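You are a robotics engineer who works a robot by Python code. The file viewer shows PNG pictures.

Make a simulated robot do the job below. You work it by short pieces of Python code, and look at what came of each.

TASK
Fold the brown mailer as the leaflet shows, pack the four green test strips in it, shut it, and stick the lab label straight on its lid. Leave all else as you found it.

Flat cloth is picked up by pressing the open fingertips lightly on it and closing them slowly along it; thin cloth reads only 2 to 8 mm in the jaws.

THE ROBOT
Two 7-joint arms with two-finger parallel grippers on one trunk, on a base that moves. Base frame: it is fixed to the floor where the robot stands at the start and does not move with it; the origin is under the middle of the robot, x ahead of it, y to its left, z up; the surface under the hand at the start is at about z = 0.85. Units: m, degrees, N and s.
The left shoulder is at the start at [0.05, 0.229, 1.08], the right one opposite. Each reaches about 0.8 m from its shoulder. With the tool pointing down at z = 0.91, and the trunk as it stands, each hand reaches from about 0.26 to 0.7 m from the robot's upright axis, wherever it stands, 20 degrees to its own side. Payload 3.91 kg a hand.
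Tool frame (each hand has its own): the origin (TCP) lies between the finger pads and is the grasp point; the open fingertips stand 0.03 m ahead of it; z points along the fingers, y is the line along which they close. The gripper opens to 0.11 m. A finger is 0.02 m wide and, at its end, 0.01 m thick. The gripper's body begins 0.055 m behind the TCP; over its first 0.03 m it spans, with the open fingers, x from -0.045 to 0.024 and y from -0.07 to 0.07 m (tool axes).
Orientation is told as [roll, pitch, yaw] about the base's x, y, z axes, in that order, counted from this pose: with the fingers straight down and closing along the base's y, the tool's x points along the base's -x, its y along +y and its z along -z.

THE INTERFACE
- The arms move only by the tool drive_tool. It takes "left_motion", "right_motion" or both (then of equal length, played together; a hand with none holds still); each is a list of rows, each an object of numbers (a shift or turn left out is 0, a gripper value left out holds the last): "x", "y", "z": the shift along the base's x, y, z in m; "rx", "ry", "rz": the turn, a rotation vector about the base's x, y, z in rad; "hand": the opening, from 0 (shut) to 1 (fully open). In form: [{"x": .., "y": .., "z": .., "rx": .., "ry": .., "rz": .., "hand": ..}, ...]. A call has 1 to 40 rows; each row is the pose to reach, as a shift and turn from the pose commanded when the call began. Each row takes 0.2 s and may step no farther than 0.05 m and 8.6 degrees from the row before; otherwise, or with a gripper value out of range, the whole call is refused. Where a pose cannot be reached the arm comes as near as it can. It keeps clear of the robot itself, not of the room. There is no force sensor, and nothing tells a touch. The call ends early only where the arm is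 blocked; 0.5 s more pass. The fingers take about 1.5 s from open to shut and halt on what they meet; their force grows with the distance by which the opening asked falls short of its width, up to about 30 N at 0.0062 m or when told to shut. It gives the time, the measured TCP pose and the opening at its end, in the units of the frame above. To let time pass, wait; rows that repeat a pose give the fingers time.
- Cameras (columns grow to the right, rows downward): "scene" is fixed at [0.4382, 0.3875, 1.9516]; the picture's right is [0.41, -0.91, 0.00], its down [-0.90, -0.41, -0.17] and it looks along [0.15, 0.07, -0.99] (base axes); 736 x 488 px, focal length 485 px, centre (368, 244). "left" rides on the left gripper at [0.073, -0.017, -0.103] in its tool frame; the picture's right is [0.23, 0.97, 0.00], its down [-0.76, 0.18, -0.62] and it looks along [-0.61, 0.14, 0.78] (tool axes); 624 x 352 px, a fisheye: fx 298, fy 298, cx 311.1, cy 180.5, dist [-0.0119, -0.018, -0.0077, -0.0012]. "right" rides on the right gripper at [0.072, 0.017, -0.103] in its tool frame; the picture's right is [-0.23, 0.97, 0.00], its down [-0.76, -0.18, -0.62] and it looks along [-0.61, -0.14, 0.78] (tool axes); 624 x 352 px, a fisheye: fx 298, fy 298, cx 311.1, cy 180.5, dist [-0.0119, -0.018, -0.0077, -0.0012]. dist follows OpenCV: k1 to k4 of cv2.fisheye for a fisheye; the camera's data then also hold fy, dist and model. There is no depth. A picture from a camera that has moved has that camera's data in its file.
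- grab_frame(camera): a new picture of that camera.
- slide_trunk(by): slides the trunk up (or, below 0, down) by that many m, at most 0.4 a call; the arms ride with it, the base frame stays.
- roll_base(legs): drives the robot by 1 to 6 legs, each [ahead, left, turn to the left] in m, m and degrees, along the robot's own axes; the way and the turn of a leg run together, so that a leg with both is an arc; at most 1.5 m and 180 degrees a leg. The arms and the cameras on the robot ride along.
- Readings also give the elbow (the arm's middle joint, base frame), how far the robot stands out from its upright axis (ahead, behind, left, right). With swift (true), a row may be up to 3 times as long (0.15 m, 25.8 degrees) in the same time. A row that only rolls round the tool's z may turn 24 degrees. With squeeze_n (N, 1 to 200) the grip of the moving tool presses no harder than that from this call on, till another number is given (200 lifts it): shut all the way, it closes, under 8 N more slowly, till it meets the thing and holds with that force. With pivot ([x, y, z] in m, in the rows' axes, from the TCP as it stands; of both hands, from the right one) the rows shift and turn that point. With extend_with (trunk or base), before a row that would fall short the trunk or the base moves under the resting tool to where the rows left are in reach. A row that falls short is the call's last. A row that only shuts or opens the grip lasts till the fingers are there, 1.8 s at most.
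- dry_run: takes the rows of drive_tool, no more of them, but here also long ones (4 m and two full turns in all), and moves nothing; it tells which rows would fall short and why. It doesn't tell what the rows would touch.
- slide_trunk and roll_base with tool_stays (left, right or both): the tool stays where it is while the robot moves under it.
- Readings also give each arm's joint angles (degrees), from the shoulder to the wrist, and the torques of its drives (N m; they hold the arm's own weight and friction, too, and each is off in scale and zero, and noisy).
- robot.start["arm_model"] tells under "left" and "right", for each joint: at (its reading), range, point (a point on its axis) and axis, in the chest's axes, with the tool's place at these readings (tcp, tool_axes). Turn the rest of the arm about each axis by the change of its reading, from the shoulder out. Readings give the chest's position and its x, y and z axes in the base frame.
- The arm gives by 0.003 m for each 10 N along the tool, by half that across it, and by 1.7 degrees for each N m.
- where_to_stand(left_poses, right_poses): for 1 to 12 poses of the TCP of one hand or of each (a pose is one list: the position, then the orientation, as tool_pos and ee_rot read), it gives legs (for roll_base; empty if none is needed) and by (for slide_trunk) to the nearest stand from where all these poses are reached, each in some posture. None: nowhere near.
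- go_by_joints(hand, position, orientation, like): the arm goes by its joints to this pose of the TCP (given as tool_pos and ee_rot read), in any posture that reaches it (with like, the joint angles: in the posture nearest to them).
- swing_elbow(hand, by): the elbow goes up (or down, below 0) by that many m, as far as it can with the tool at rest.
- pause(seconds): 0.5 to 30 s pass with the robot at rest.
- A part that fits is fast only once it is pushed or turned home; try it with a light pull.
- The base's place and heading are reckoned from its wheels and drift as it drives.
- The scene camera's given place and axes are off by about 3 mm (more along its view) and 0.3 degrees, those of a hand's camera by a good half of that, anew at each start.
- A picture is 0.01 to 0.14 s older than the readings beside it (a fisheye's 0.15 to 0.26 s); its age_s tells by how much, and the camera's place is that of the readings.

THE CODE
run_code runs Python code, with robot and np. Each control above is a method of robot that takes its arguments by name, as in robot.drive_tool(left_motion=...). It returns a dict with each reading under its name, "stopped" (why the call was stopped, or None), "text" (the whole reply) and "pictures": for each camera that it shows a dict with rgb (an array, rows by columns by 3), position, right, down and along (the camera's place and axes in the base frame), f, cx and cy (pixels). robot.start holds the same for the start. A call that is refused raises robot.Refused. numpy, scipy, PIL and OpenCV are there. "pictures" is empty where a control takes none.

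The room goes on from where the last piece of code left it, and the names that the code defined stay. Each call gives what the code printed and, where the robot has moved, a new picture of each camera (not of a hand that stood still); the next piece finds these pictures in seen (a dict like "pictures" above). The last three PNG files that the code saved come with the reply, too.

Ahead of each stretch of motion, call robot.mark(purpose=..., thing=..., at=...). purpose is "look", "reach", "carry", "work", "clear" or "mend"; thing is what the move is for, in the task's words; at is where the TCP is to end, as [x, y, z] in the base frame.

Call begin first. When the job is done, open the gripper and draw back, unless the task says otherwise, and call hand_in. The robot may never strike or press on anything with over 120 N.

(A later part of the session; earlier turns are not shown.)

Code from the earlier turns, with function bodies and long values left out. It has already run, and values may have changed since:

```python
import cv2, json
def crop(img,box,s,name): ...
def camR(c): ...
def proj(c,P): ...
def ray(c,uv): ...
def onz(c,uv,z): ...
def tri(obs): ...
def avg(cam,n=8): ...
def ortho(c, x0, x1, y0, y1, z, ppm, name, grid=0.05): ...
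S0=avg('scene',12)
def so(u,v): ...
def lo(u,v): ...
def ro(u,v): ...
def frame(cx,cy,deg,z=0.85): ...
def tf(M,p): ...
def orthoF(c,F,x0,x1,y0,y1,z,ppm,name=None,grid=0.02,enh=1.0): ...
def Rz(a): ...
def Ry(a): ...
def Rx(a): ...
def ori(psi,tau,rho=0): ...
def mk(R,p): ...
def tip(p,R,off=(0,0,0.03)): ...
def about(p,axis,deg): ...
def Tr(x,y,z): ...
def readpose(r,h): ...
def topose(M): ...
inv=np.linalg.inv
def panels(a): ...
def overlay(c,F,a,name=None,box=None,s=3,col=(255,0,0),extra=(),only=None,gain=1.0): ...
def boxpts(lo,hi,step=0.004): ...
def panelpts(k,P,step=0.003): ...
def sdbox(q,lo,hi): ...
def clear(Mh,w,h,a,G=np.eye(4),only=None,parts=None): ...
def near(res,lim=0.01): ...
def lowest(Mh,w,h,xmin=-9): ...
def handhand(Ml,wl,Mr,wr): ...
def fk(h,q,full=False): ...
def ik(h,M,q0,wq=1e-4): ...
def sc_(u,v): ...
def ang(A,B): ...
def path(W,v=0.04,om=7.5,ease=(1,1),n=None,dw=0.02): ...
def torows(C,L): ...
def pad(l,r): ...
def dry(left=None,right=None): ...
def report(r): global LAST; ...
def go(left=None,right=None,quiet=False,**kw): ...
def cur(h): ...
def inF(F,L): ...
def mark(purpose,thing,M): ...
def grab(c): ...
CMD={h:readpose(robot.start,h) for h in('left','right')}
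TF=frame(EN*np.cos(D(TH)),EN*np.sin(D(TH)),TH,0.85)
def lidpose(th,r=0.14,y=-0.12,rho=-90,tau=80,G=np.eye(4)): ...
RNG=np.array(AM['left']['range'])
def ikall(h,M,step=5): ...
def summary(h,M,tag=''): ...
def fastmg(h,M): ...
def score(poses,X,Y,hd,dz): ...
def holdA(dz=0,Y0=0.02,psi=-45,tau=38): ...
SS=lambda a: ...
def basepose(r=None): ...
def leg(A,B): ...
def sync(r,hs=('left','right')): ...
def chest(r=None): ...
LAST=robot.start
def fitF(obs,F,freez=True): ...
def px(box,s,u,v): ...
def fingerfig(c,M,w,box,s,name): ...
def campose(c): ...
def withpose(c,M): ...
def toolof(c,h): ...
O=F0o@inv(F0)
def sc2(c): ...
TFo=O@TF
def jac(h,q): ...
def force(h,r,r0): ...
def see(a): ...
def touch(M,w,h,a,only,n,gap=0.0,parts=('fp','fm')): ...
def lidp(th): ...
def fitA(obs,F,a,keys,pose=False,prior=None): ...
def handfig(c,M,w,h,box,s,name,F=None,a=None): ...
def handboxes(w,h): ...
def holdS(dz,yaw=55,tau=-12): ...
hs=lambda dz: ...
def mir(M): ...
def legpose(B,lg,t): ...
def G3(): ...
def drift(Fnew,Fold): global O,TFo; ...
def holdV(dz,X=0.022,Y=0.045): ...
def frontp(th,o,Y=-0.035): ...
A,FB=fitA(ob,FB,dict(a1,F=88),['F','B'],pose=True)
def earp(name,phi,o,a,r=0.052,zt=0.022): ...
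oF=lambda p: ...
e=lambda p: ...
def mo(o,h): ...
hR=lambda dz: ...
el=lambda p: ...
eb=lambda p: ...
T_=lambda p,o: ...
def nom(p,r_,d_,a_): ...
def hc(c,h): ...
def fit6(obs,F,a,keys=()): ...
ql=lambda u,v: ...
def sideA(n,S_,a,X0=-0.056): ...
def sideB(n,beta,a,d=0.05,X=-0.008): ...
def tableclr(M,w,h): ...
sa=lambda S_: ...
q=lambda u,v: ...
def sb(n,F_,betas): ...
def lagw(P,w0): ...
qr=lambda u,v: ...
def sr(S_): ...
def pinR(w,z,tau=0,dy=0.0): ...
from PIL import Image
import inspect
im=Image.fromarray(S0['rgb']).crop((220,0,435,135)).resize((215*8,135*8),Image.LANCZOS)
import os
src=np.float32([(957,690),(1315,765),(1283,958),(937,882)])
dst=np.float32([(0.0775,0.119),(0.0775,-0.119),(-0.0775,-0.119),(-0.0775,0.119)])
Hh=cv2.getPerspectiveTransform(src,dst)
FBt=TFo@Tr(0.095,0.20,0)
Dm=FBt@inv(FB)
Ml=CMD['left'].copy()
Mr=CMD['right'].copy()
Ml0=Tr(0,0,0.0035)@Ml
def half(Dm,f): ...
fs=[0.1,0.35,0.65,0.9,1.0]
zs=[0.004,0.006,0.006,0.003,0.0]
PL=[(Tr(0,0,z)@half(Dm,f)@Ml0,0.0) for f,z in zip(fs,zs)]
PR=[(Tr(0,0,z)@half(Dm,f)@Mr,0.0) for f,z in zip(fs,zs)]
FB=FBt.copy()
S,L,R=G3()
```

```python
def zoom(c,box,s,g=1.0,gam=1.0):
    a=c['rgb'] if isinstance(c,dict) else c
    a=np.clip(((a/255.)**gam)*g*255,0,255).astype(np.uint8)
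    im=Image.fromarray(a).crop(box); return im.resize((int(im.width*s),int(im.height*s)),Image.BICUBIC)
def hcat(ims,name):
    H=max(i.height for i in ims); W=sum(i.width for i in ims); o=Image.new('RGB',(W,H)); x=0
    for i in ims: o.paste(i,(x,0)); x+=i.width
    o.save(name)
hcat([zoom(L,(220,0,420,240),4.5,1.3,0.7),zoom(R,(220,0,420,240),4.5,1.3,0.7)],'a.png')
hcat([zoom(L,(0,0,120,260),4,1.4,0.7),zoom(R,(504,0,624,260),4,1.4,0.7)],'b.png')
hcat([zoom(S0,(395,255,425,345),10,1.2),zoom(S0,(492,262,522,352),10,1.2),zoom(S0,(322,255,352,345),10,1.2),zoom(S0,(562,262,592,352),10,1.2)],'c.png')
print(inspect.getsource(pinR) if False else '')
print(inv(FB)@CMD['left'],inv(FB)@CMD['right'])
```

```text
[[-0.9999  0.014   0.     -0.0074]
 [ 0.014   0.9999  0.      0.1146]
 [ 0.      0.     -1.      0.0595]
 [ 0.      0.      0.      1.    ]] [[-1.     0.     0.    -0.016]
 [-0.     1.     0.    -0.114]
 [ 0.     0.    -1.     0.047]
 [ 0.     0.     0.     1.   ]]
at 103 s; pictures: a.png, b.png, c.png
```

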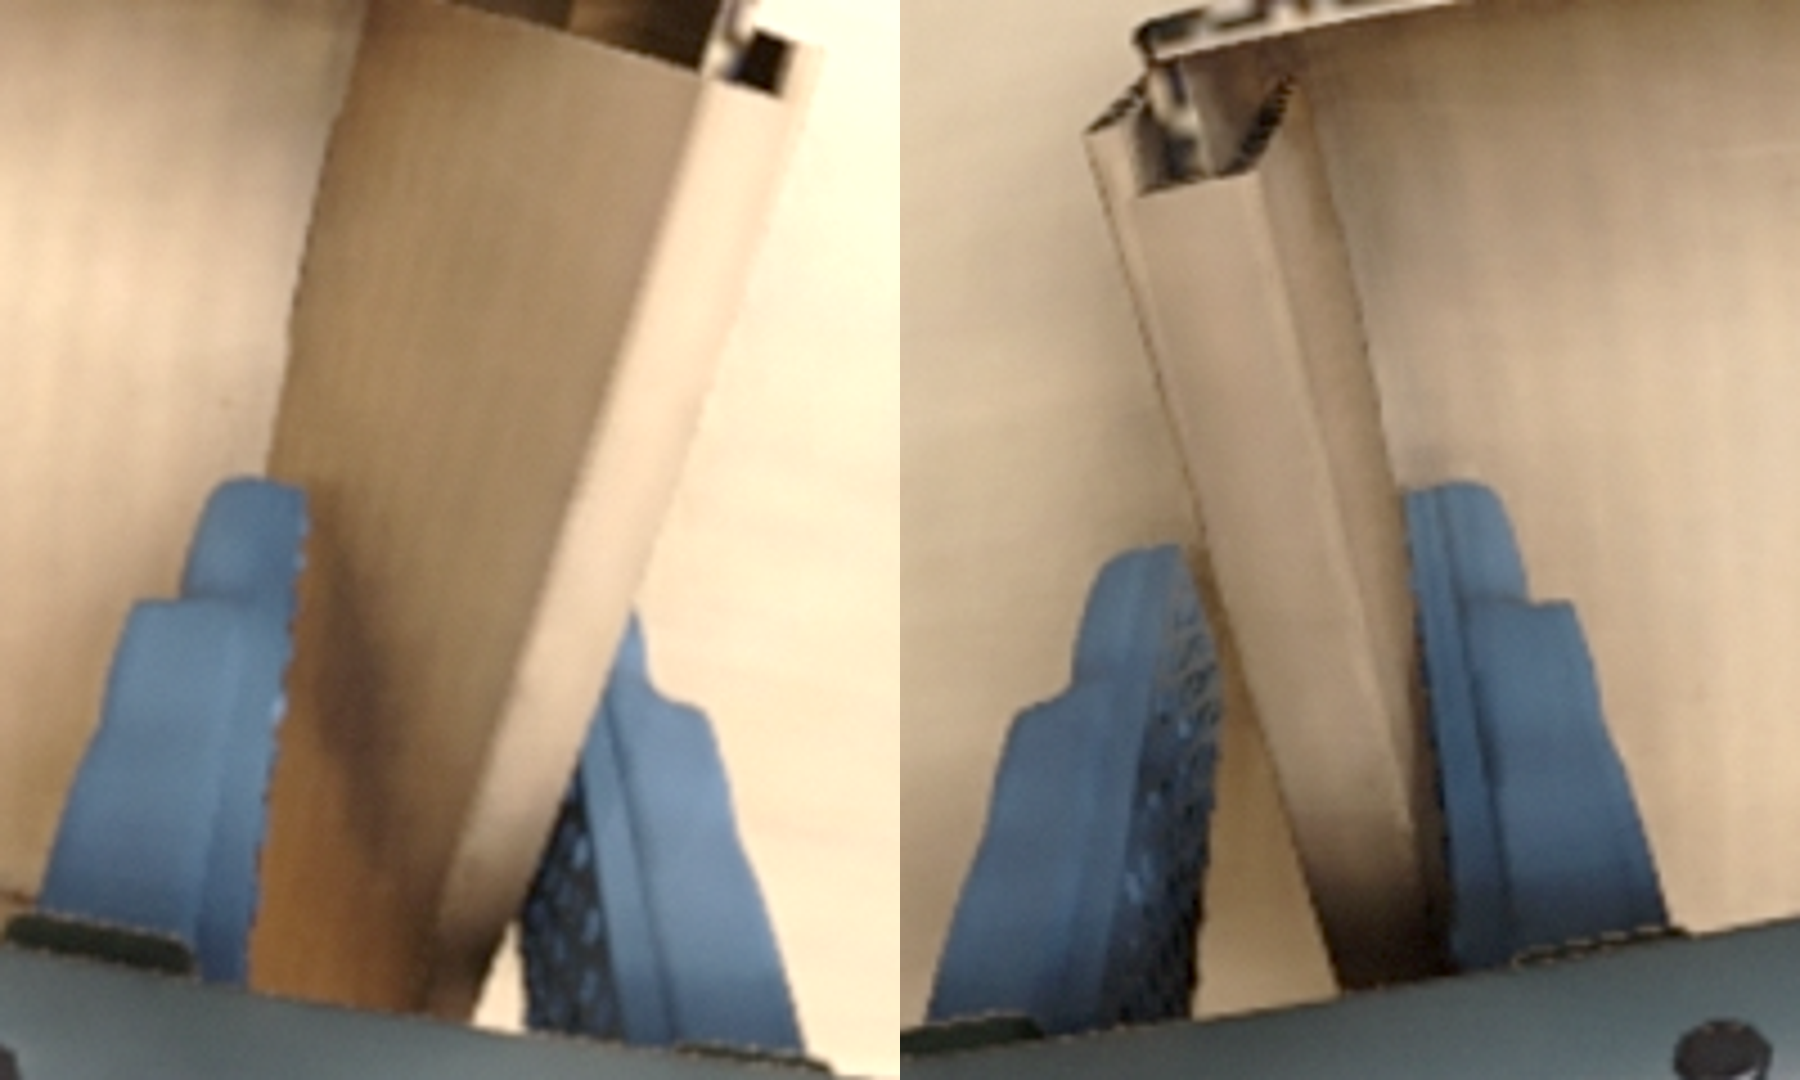

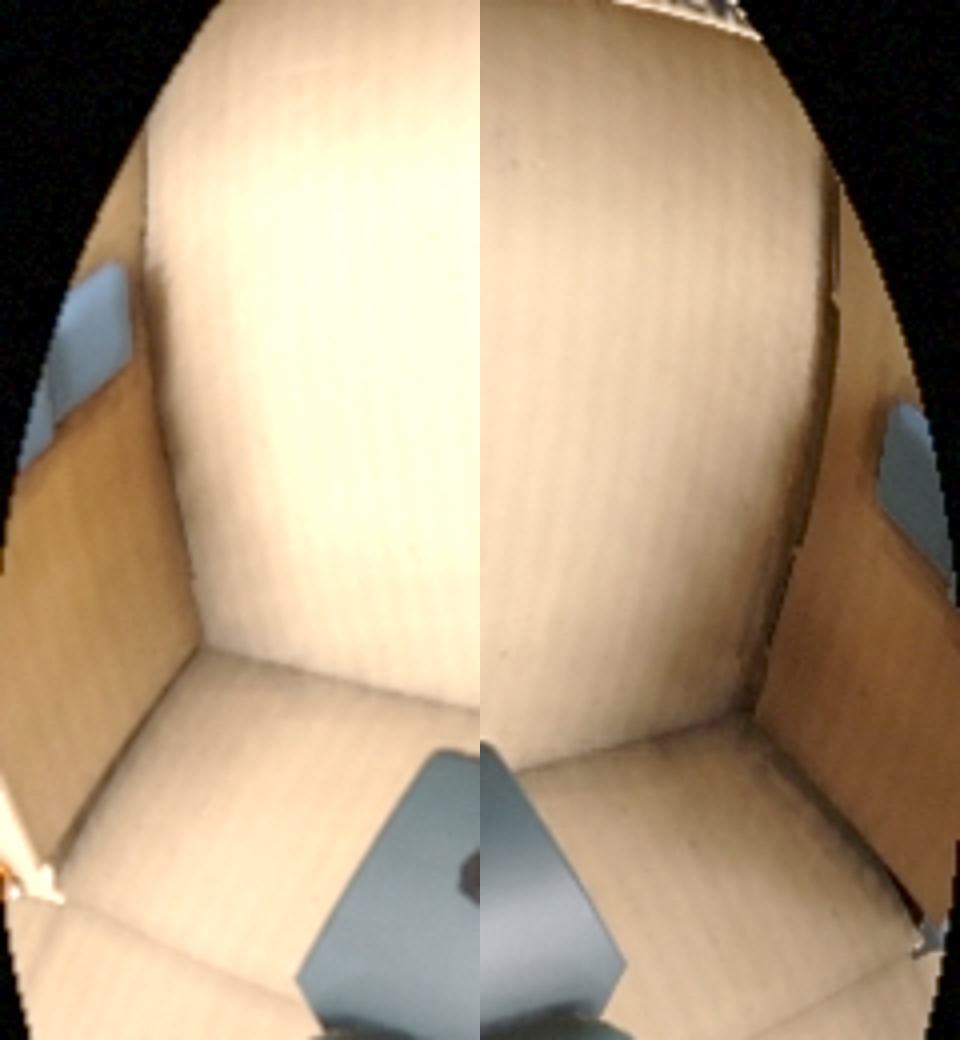

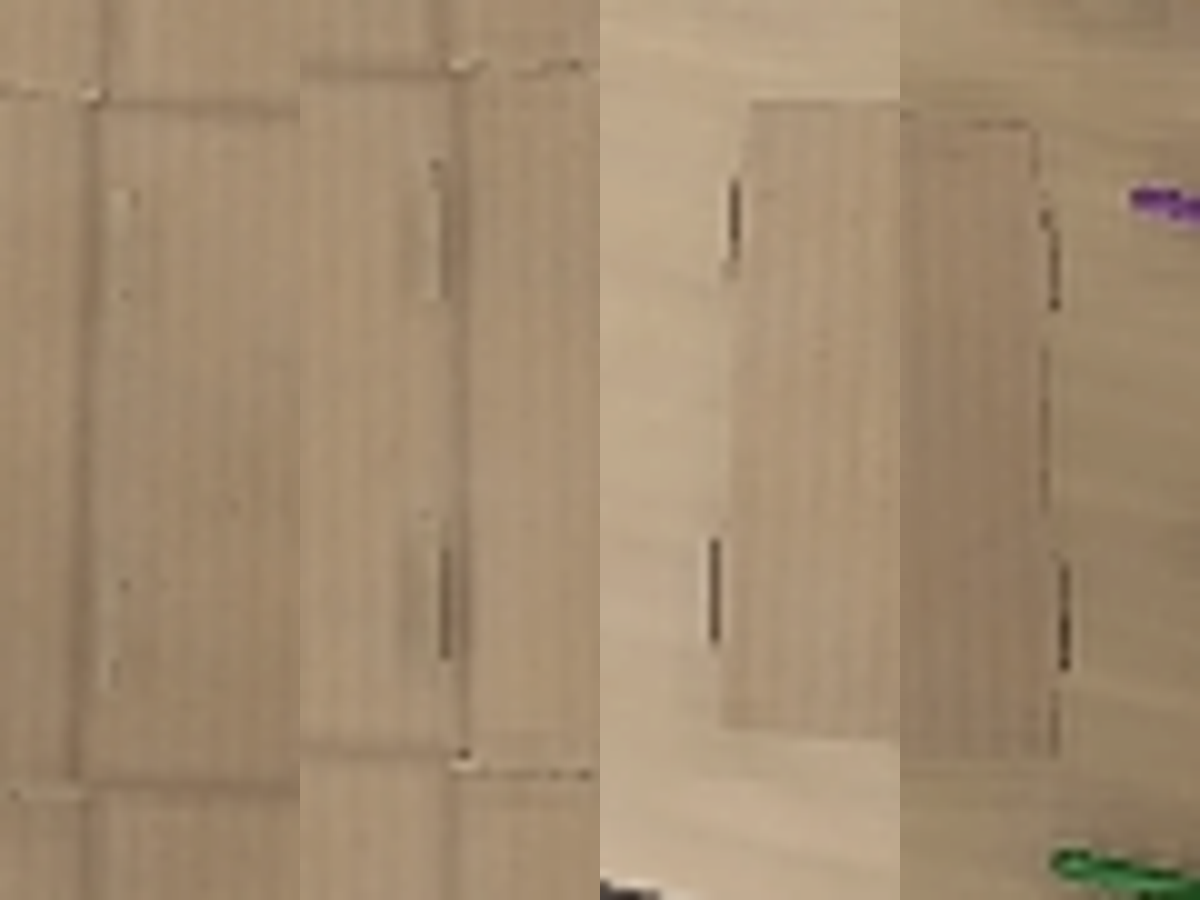

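```python
Rprev=R; Lprev=L
M0=CMD['left'].copy()
P=[(M0,0.016),(M0,0.008),(Tr(0,0,-0.004)@M0,0.008),(Tr(0,0,-0.011)@M0,0.008),(Tr(0,0,-0.018)@M0,0.008)]
mark('mend','brown mailer, left side wall',P[-1][0])
r=go(P)
S,L,R=G3()
hcat([zoom(Lprev,(220,0,420,240),3,1.2,0.8),zoom(L,(220,0,420,240),3,1.2,0.8),zoom(R,(220,0,420,240),3,1.2,0.8)],'a.png')
hcat([zoom(Rprev,(544,20,624,260),4.5,1.5,0.7),zoom(R,(544,20,624,260),4.5,1.5,0.7),zoom(L,(0,20,80,260),4.5,1.2,0.8)],'b.png')
```

```text
t=104.5 stopped=None
 left err mm [ 0.   0.9 11.5] 0.3deg open 0.0091 q [  81   30  -92   72  -96   82 -137] tq [ 7.   0.4  1.   0.6 -0.1 -0.3  0. ]
 right err mm [-0.6 -1.1  0.5] 0.2deg open 0.0238 q [  80   13  -91   64  -97   83 -129] tq [17.3 -2.5  8.   0.8 -0.   0.2  0.4]
at 104 s; pictures: scene, left, a.png, b.png
```

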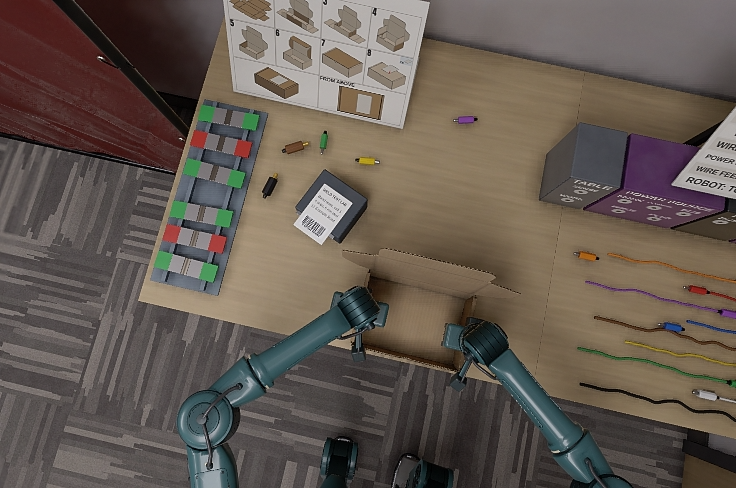

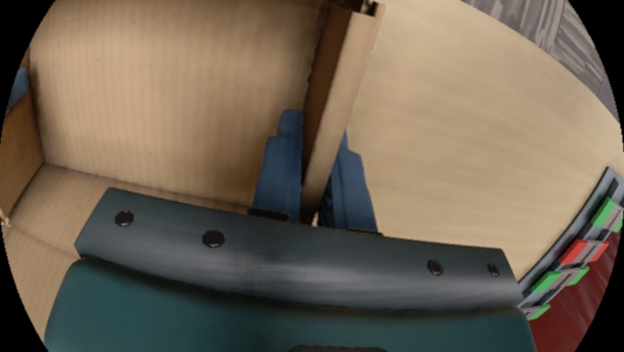

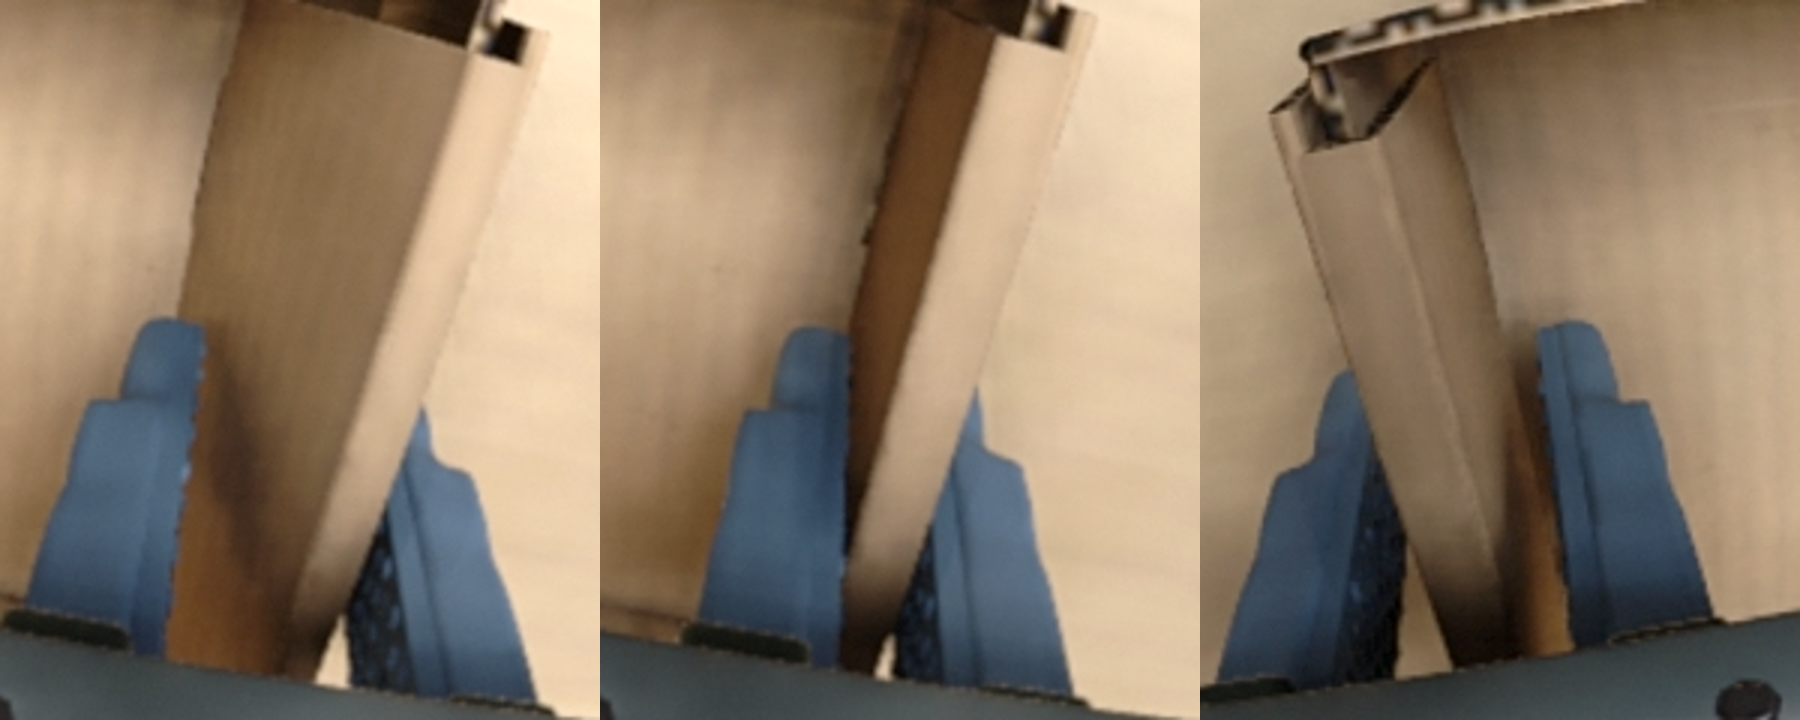

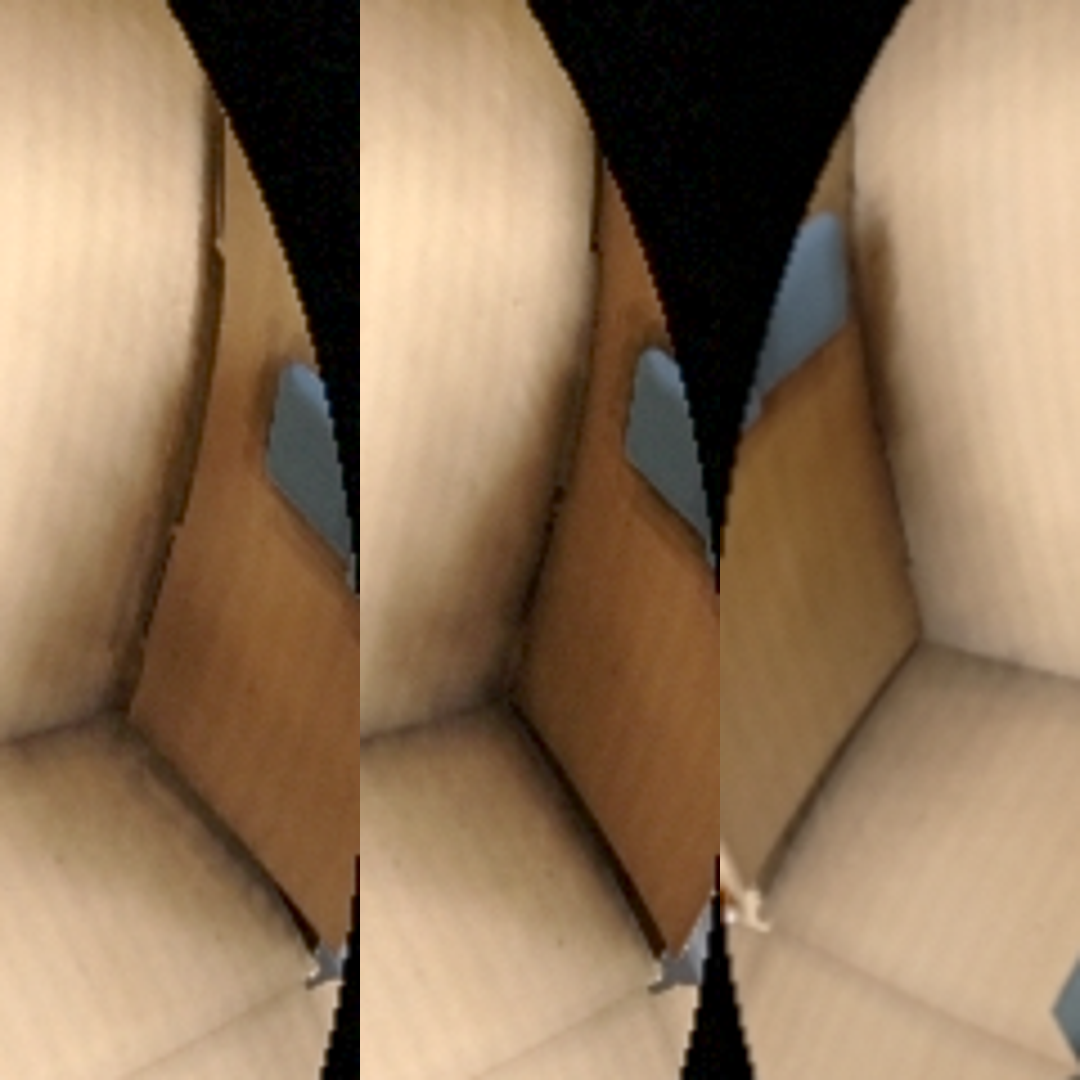

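```python
def avg(cam,n=6):
    cs=[grab(cam) for _ in range(n)]
    return np.mean([c['rgb'].astype(float) for c in cs],0)
La=avg('left'); Ra=avg('right')
hcat([zoom(La,(290,0,360,120),9,1.6,0.7),zoom(Ra,(280,0,350,120),9,1.2,0.8)],'a.png')
hcat([zoom(Ra,(570,50,610,180),8,1.8,0.6),zoom(La,(15,50,55,180),8,1.3,0.7)],'b.png')
# overlay with model
ex=[(tf(FB,[-0.07,y,0.003]),tf(FB,[0.07,y,0.003])) for y in (0.108,0.113)]
overlay(L,FB,A,'c.png',(230,0,430,230),4.5,extra=ex,only=['outL','topL','inL','front'],gain=1.3)
print(inv(FB)@L['tool'])
```

```text
[[-1.      0.0167  0.0014 -0.0063]
 [ 0.0166  0.9999 -0.0004  0.1148]
 [-0.0014 -0.0005 -1.      0.0541]
 [ 0.      0.      0.      1.    ]]
at 104 s; pictures: a.png, b.png, c.png
```

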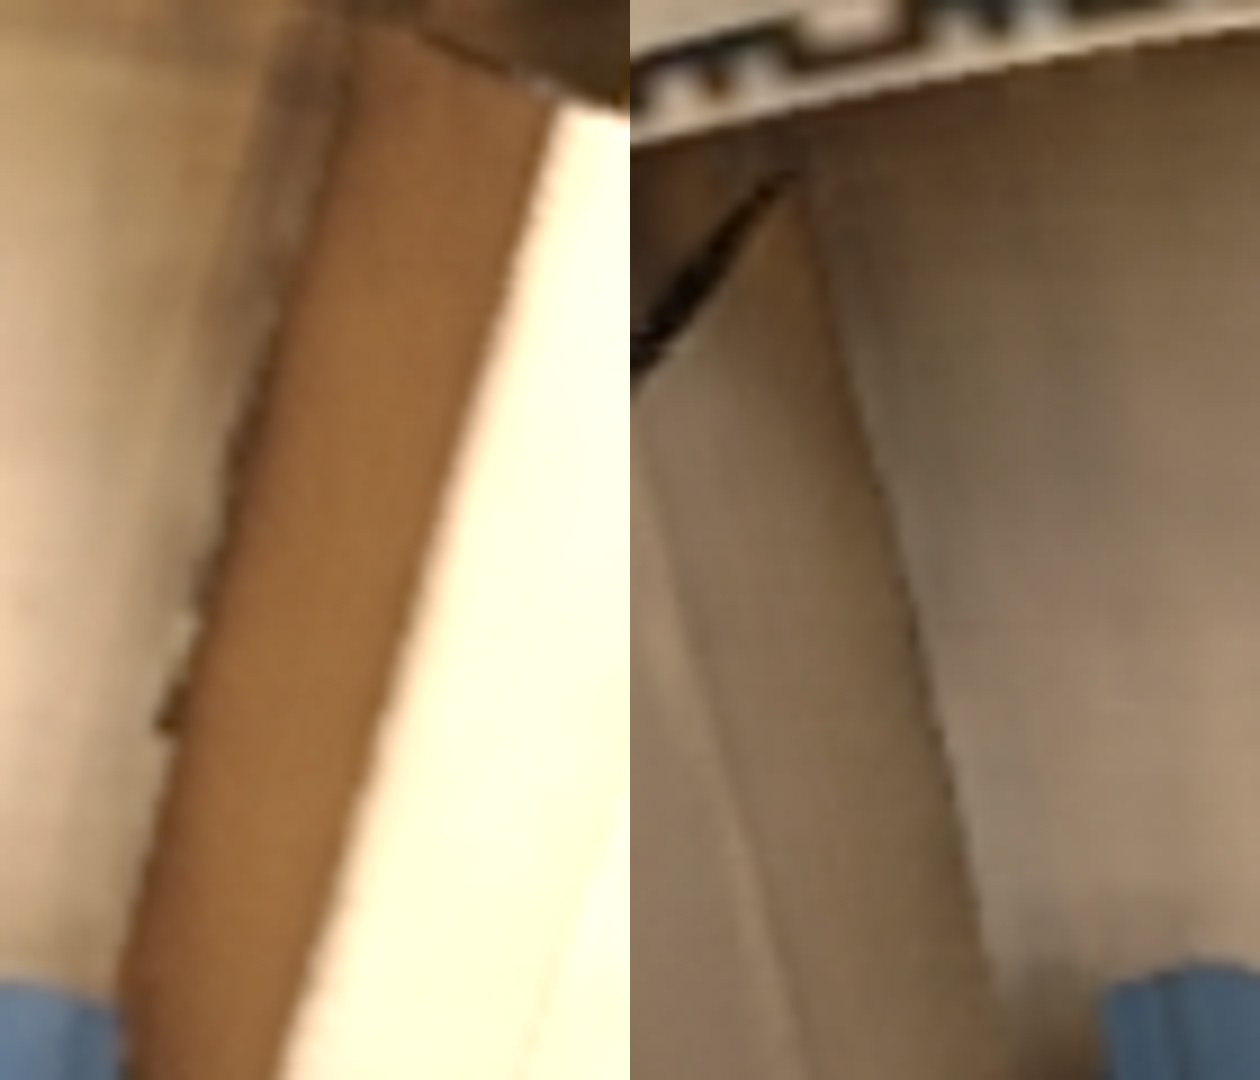

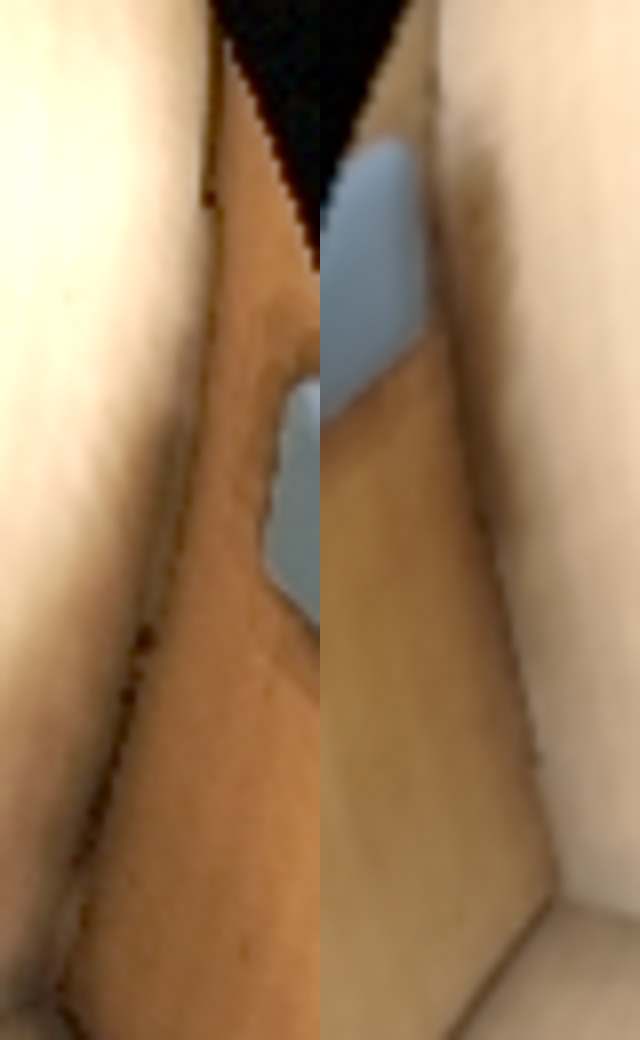

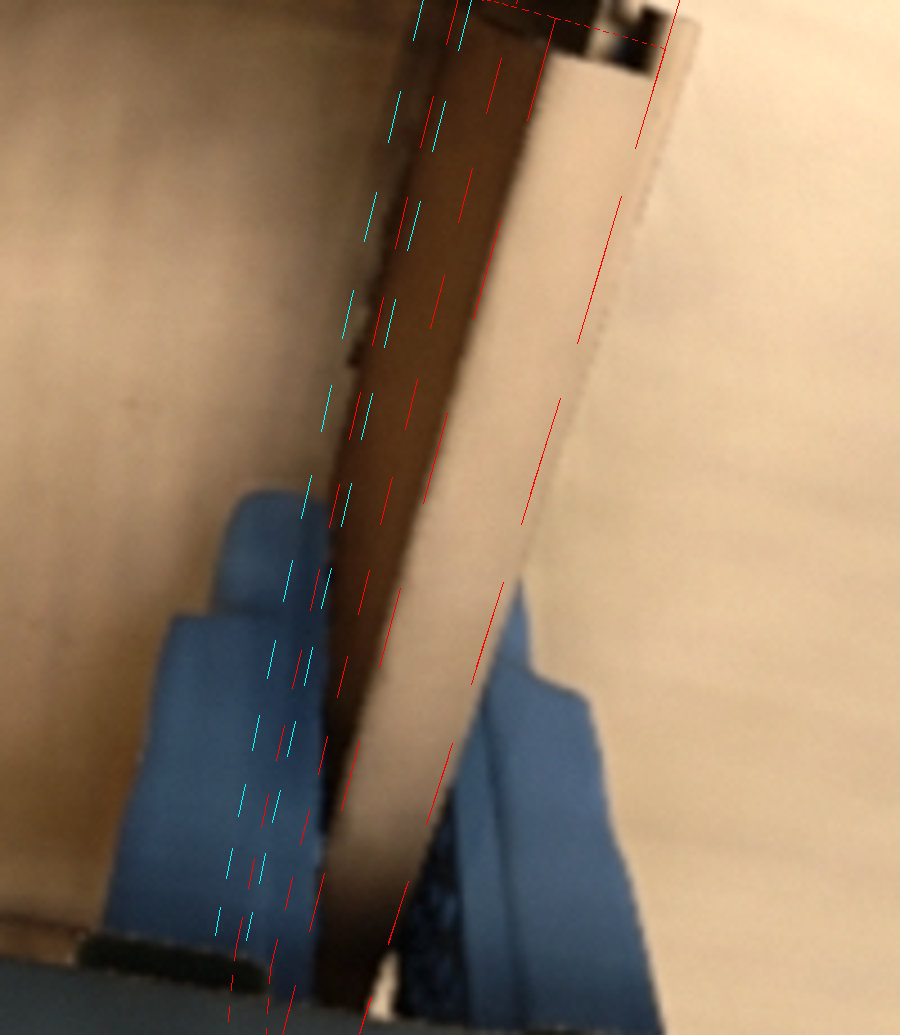

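```python
Fi=inv(FB)
def boxon(c,uv,Z): return tf(Fi,onz(c,np.array(uv,float),FB[2,3]+Z))
for uv in [(280+(800-630)/9,170/9),(280+(880-630)/9,470/9),(280+(990-630)/9,960/9)]: print('R inner bottom',boxon(R,uv,0.003).round(4))
for uv in [(290+350/9,50/9),(290+215/9,560/9),(290+120/9,980/9)]: print('L inner bottom',boxon(L,uv,0.003).round(4))
print('L slot end',boxon(L,(290+158/9,728/9),0.003).round(4))
print('L top',[boxon(L,uv,0.077).round(4) for uv in [(352.3,11),(374,16.7),(385.3,4.7)]])
print('R top',[boxon(R,uv,0.077).round(4) for uv in [(277.3,45.7),(255.7,51),(243.3,38.3)]])
# side views: point where ray meets plane Y=const
def boxy(c,uv,Y):
    o=tf(Fi,np.array(c['position'])); d=Fi[:3,:3]@np.ravel(ray(c,np.array(uv,float)))[-3:]
    return o+d*(Y-o[1])/d[1]
for uv in [(570+222/8,50+250/8),(570+192/8,50+500/8),(570+150/8,50+700/8)]: print('L wall bottom from R',boxy(R,uv,0.1095).round(4))
for uv in [(570+203/8,50+200/8),(570+138/8,50+640/8)]: print('L slot from R',boxon(R,uv,0.003).round(4))
for uv in [(15+(437-320)/8,50+100/8),(15+(490-320)/8,50+550/8),(15+(556-320)/8,50+890/8)]: print('R wall bottom from L',boxon(L,uv,0.003).round(4))
print(Fi@R['tool'])
```

```text
R inner bottom [-0.0712 -0.1084  0.003 ]
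R inner bottom [-0.0539 -0.1082  0.003 ]
R inner bottom [-0.0238 -0.1088  0.003 ]
L inner bottom [-0.0665  0.1109  0.003 ]
L inner bottom [-0.0353  0.1104  0.003 ]
L inner bottom [-0.0077  0.1106  0.003 ]
L slot end [-0.0244  0.1095  0.003 ]
L top [array([-0.0716,  0.1115,  0.077 ]), array([-0.0717,  0.1172,  0.077 ]), array([-0.0758,  0.1191,  0.077 ])]
R top [array([-0.0749, -0.11  ,  0.077 ]), array([-0.0751, -0.1152,  0.077 ]), array([-0.0789, -0.1171,  0.077 ])]
L wall bottom from R [-0.02    0.1095  0.0014]
L wall bottom from R [0.008  0.1095 0.0019]
L wall bottom from R [0.0321 0.1095 0.0018]
L slot from R [-0.026  0.102  0.003]
L slot from R [0.0232 0.102  0.003 ]
R wall bottom from L [-0.0247 -0.1055  0.003 ]
R wall bottom from L [ 0.0261 -0.106   0.003 ]
R wall bottom from L [ 0.0703 -0.1104  0.003 ]
[[-1.     -0.0013  0.002  -0.0165]
 [-0.0014  1.      0.0046 -0.1151]
 [-0.0021  0.0044 -1.      0.0453]
 [ 0.      0.      0.      1.    ]]
at 104 s; pictures: none, as the robot has not moved
```

```python
Mlb=Fi@L['tool']
def hb2(w,h):
    cy=-0.017 if h=='left' else 0.017
    return handboxes(w,h)
print(handboxes(0,'right'))
for X in (-0.055,-0.045):
  for psi in (40,55,70):
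    for tau in (50,60,70):
        Rr=ori(psi,tau,0); M=tip([X,0.114,0.078],Rr,off=(0.01,0,0.026))
        print(X,psi,tau,handhand(Mlb,0.009,M,0.0),near(clear(M,0,'right',A),0.012),'mg',fastmg('right',inv(chest())@FB@M))
```

```text
{'fp': ([-0.01, 0.0, 0.008], [0.01, 0.01, 0.03]), 'rp': ([-0.01, 0.0, -0.045], [0.01, 0.0145, 0.008]), 'kp': ([-0.014, 0.0, -0.07], [0.014, 0.017, -0.04]), 'fm': ([-0.01, -0.01, 0.008], [0.01, 0.0, 0.03]), 'rm': ([-0.01, -0.0145, -0.045], [0.01, 0.0, 0.008]), 'km': ([-0.014, -0.017, -0.07], [0.014, 0.0, -0.04]), 'body': ([-0.024, -0.059, -0.11], [0.024, 0.059, -0.055]), 'motor': ([-0.047, -0.02, -0.108], [-0.02, 0.02, -0.056]), 'cam': ([0.05, -0.0010000000000000009, -0.135], [0.1, 0.039, -0.09]), 'wrist': ([-0.045, -0.045, -0.235], [0.045, 0.045, -0.112])}
-0.055 40 50 (-0.0147, 'cam/body') {'fm/topL': -1.3, 'fp/topL': -1.3, 'fp/outL': -1.3, 'fm/inL': -1.2, 'fm/outL': 0.5, 'fm/eFL': 1.2, 'fp/eFL': 2.0, 'fp/inL': 2.2} mg 22.465100978657915
-0.055 40 60 (-0.0121, 'cam/motor') {'fm/topL': -0.9, 'fm/inL': -0.9, 'fp/outL': -0.9, 'fp/topL': -0.9, 'fm/outL': 0.7, 'fm/eFL': 1.8, 'fp/inL': 2.2, 'fp/eFL': 2.6, 'rp/topL': 10.0, 'rp/inL': 10.0, 'rp/outL': 10.4} mg 0.9129070943151305
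-0.055 40 70 (-0.0026, 'cam/motor') {'fp/outL': -0.4, 'fp/topL': -0.4, 'fm/topL': -0.3, 'fm/inL': -0.3, 'fm/outL': 0.8, 'fp/inL': 2.0, 'fm/eFL': 2.4, 'fp/eFL': 3.2, 'rp/topL': 7.2, 'rp/inL': 7.2, 'rp/outL': 8.0, 'rp/front': 9.0, 'rp/eFL': 9.8, 'fp/front': 10.3, 'rm/topL': 10.7, 'rm/inL': 10.7} mg -10
-0.055 55 50 (-0.0128, 'cam/motor') {'fp/topL': -1.4, 'fp/outL': -1.3, 'fm/inL': -1.3, 'fm/topL': -1.2, 'fm/outL': -0.1, 'fm/eFL': 1.2, 'fp/inL': 2.2, 'fp/eFL': 2.4} mg 29.553047783944464
-0.055 55 60 (-0.0063, 'cam/motor') {'fp/outL': -1.0, 'fp/topL': -1.0, 'fm/topL': -0.9, 'fm/inL': -0.9, 'fm/outL': 0.1, 'fm/eFL': 1.8, 'fp/inL': 2.1, 'fp/eFL': 2.9, 'rp/topL': 10.4, 'rp/inL': 10.4} mg 16.559240731808302
-0.055 55 70 (0.0017, 'cam/motor') {'fm/topL': -0.4, 'fm/inL': -0.4, 'fp/topL': -0.3, 'fp/outL': -0.3, 'fm/outL': 0.1, 'fp/inL': 1.9, 'fm/eFL': 2.4, 'fp/eFL': 3.4, 'rp/topL': 8.2, 'rp/inL': 8.2, 'rp/front': 9.3, 'rp/eFL': 11.1, 'fp/front': 11.2, 'rp/outL': 11.6} mg 11.803402747503554
-0.055 70 50 (-0.0105, 'cam/motor') {'fp/topL': -1.3, 'fp/outL': -1.3, 'fm/topL': -1.3, 'fm/outL': -0.5, 'fm/inL': -0.1, 'fm/eFL': 1.2, 'fp/inL': 2.2, 'fp/eFL': 2.6} mg 14.793550433039172
-0.055 70 60 (-0.0013, 'cam/motor') {'fp/outL': -0.9, 'fp/topL': -0.9, 'fm/topL': -0.7, 'fm/outL': -0.3, 'fm/inL': 0.3, 'fm/eFL': 1.8, 'fp/inL': 2.0, 'fp/eFL': 3.1} mg 19.16975562082058
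-0.055 70 70 (0.0106, 'cam/motor') {'fm/topL': -0.4, 'fp/outL': -0.4, 'fp/topL': -0.4, 'fm/outL': -0.2, 'fm/inL': 0.6, 'fp/inL': 1.8, 'fm/eFL': 2.5, 'fp/eFL': 3.5, 'rp/front': 10.3, 'rp/inL': 10.8, 'rp/topL': 10.8} mg 27.420600475832288
-0.045 40 50 (-0.0206, 'cam/body') {'fp/outL': -1.4, 'fp/topL': -1.3, 'fm/topL': -1.3, 'fm/inL': -1.3, 'fm/outL': 0.5, 'fm/eFL': 1.3, 'fp/eFL': 2.0, 'fp/inL': 2.2} mg 22.26011720036408
-0.045 40 60 (-0.0127, 'cam/motor') {'fp/outL': -0.9, 'fp/topL': -0.9, 'fm/topL': -0.9, 'fm/inL': -0.9, 'fm/outL': 0.7, 'fm/eFL': 1.9, 'fp/inL': 2.2, 'fp/eFL': 2.6, 'rp/topL': 10.0, 'rp/inL': 10.0, 'rp/outL': 10.4} mg 1.6399470973744599
-0.045 40 70 (-0.0081, 'cam/motor') {'fp/topL': -0.4, 'fm/topL': -0.3, 'fm/inL': -0.3, 'fp/outL': -0.3, 'fm/outL': 0.7, 'fp/inL': 2.0, 'fm/eFL': 2.5, 'fp/eFL': 3.2, 'rp/topL': 7.2, 'rp/inL': 7.2, 'rp/outL': 8.0, 'rp/eFL': 9.9, 'rm/topL': 10.7, 'rm/inL': 10.7} mg -10
-0.045 55 50 (-0.0164, 'cam/body') {'fp/topL': -1.3, 'fp/outL': -1.3, 'fm/topL': -1.2, 'fm/inL': -1.2, 'fm/outL': -0.1, 'fm/eFL': 1.3, 'fp/inL': 2.2, 'fp/eFL': 2.4} mg 29.088421379512454
-0.045 55 60 (-0.0087, 'cam/body') {'fp/topL': -1.0, 'fp/outL': -1.0, 'fm/topL': -1.0, 'fm/inL': -0.9, 'fm/outL': 0.1, 'fm/eFL': 1.9, 'fp/inL': 2.1, 'fp/eFL': 3.0, 'rp/topL': 10.2, 'rp/inL': 10.2} mg 18.49398480670567
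-0.045 55 70 (0.0003, 'cam/motor') {'fm/topL': -0.4, 'fm/inL': -0.4, 'fp/outL': -0.3, 'fp/topL': -0.3, 'fm/outL': 0.1, 'fp/inL': 1.9, 'fm/eFL': 2.5, 'fp/eFL': 3.4, 'rp/topL': 7.7, 'rp/inL': 7.7, 'rp/eFL': 11.2, 'rp/outL': 11.6} mg 13.06370374900203
-0.045 70 50 (-0.0115, 'wrist/motor') {'fp/outL': -1.3, 'fp/topL': -1.3, 'fm/topL': -1.1, 'fm/outL': -0.5, 'fm/inL': -0.1, 'fm/eFL': 1.3, 'fp/inL': 2.2, 'fp/eFL': 2.6} mg 15.096617735378885
-0.045 70 60 (-0.0011, 'cam/motor') {'fm/topL': -1.0, 'fp/outL': -1.0, 'fp/topL': -0.9, 'fm/outL': -0.3, 'fm/inL': 0.2, 'fm/eFL': 1.9, 'fp/inL': 2.0, 'fp/eFL': 3.1, 'cam/front': 8.8} mg 18.92474567982984
-0.045 70 70 (0.0072, 'body/rm') {'fp/outL': -0.4, 'fp/topL': -0.4, 'fm/topL': -0.3, 'fm/outL': -0.2, 'fm/inL': 0.6, 'fp/inL': 1.8, 'fm/eFL': 2.5, 'fp/eFL': 3.5, 'cam/front': 5.1, 'rp/inL': 10.7, 'rp/topL': 10.7} mg 21.943705003604805
at 104 s; pictures: none, as the robot has not moved
```

```python
Fi=inv(FB)
def chk(P,h,other=None,a=None,lim=0.012,every=1,F=None):
    F=FB if F is None else F; a=A if a is None else a; Fi=inv(F); Ci=inv(chest())
    for i,(M,w) in enumerate(P):
        if i%every and i!=len(P)-1: continue
        Mb=Fi@M; s='%2d tip %s w %.3f %s mg %.0f'%(i,np.round(tf(Mb,[0,0,0.03]),3),w,near(clear(Mb,w,h,a),lim),fastmg(h,Ci@M))
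        if other is not None:
            o=other[min(i,len(other)-1)]
            s+=' hh '+str(handhand(Fi@o[0],o[1],Mb,w) if h=='right' else handhand(Mb,w,Fi@o[0],o[1]))
        print(s)
M0=CMD['right']
Rp=ori(70,72,0); offp=(0.01,0,0.026)
W=[cur('right'),(Tr(0,0,0.045)@M0,0.024),(FB@tip([-0.018,-0.108,0.100],ori(5,5)),0.024),(FB@tip([-0.045,-0.03,0.125],ori(38,38)),0.0),(FB@tip([-0.068,0.065,0.100],ori(68,70),offp),0.0),(FB@tip([-0.056,0.114,0.086],Rp,offp),0.0)]
PR=path(W,v=0.04,om=8)
Lrel=Tr(0,0,0.009)@CMD['left']
chk(PR,'right',other=[(L['tool'],0.009)])
print(dry([(Lrel,0.008)],PR))
for i in (0,len(PR)//2,len(PR)*3//4,len(PR)-1): summary('right',inv(chest())@PR[i][0],str(i))
```

```text
0 tip [-0.016 -0.114  0.036] w 0.024 {'rm/topR': 7.0, 'rm/outR': 7.0, 'fm/outR': 7.0, 'fm/eFR': 8.5, 'rm/eFR': 8.5, 'fp/inR': 8.5, 'rp/inR': 8.5, 'rp/topR': 8.5} mg 35 hh (0.1106, 'body/body')
 1 tip [-0.016 -0.113  0.074] w 0.024 {'fm/outR': 6.3, 'fm/topR': 6.3, 'fm/eFR': 9.0, 'fp/topR': 9.0, 'fp/inR': 9.0} mg 34 hh (0.1098, 'body/body')
 2 tip [-0.018 -0.107  0.101] w 0.024 {} mg 35 hh (0.1054, 'body/body')
 3 tip [-0.022 -0.098  0.108] w 0.022 {} mg 38 hh (0.1, 'body/body')
 4 tip [-0.026 -0.087  0.113] w 0.017 {} mg 42 hh (0.0956, 'body/body')
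 5 tip [-0.03  -0.075  0.117] w 0.012 {} mg 44 hh (0.0945, 'body/body')
 6 tip [-0.035 -0.062  0.12 ] w 0.007 {} mg 44 hh (0.0913, 'wrist/body')
 7 tip [-0.04  -0.047  0.123] w 0.002 {} mg 43 hh (0.0898, 'body/fp')
 8 tip [-0.045 -0.031  0.125] w 0.000 {} mg 40 hh (0.0758, 'body/fp')
 9 tip [-0.049 -0.016  0.126] w 0.000 {} mg 38 hh (0.0628, 'body/fp')
10 tip [-0.054 -0.002  0.125] w 0.000 {} mg 35 hh (0.0534, 'body/fp')
11 tip [-0.059  0.011  0.123] w 0.000 {} mg 30 hh (0.0465, 'body/fp')
12 tip [-0.063  0.026  0.12 ] w 0.000 {} mg 27 hh (0.0375, 'body/fm')
13 tip [-0.066  0.044  0.116] w 0.000 {} mg 21 hh (0.0272, 'body/fm')
14 tip [-0.065  0.074  0.107] w 0.000 {} mg 26 hh (0.0233, 'body/fm')
15 tip [-0.058  0.105  0.099] w 0.000 {} mg 27 hh (0.0169, 'body/fm')
16 tip [-0.054  0.12   0.094] w 0.000 {'fp/outL': 7.8, 'fp/topL': 7.8, 'fm/topL': 7.8, 'fm/outL': 7.8, 'fm/inL': 8.2, 'fp/inL': 9.3, 'fm/eFL': 10.6, 'fp/eFL': 11.1} mg 27 hh (0.0135, 'cam/motor')
every row is in reach
0 | A+ sw -10..155 best 105 mg 35 q [88, 12, -102, 65, -86, 78, -129] | A- sw -10..155 best 105 mg 35 q [88, 12, -102, 65, 94, -78, 51]
8 | A+ sw 30..160 best 100 mg 39 q [89, 26, -95, 104, -119, 58, -131] | A- sw 0..160 best 75 mg 39 q [68, 23, -70, 104, 51, -74, 37]
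12 | A+ sw -10..150 best 95 mg 27 q [79, 30, -95, 106, -136, 28, -140] | A- sw -10..150 best 45 mg 37 q [39, 16, -47, 106, 45, -58, -1]
16 | A+ sw -5..155 best 110 mg 35 q [82, 13, -111, 85, 123, 6, -38] | A- sw -5..130 best 85 mg 38 q [65, 16, -88, 85, 68, -12, -1]
at 104 s; pictures: scene
```

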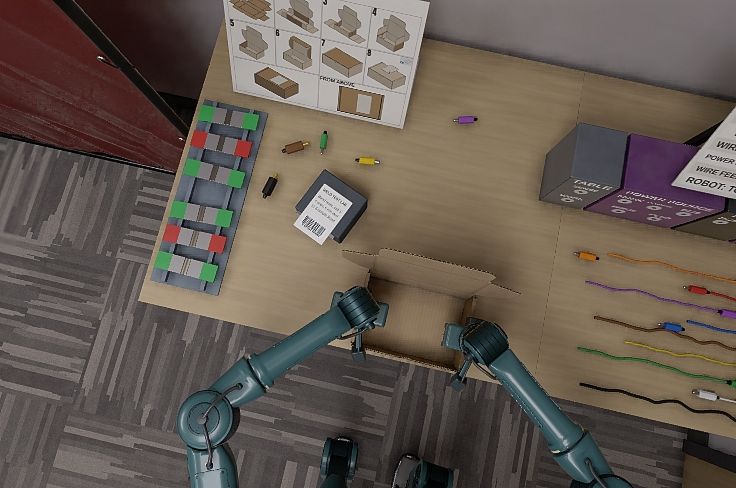

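```python
mark('mend','brown mailer, left side wall',PR[-1][0])
r=go([(Tr(0,0,0.004)@CMD['left'],0.008),(Lrel,0.008)],PR)
S,L,R=G3()
Fi=inv(FB); print((Fi@L['tool']).round(4)); print(tf(Fi@R['tool'],offp).round(4))
hcat([zoom(L,(0,0,420,260),2.5,1.2,0.8),zoom(R,(160,0,480,260),2.5,1.2,0.8)],'a.png')
overlay(S,FB,None,'c.png',(270,220,570,420),4.5)
```

```text
t=108.4 stopped=None
 left err mm [-2.3  1.6  1.5] 0.2deg open 0.0089 q [  80   30  -92   73  -96   81 -136] tq [13.7  0.6  4.6  1.2  0.2  0.1 -0. ]
 right err mm [ 1.7  1.2 -0.6] 0.3deg open 0.0000 q [  72   15  -98   84 -133    4 -153] tq [14.7 -2.5 10.1  2.6 -0.2 -0.4  0.3]
[[-0.9999  0.0145  0.0013 -0.0076]
 [ 0.0145  0.9999 -0.0005  0.1163]
 [-0.0014 -0.0006 -0.9999  0.0543]
 [ 0.      0.      0.      1.    ]]
[-0.0537  0.1147  0.0846]
at 108 s; pictures: scene, right, a.png, c.png
```

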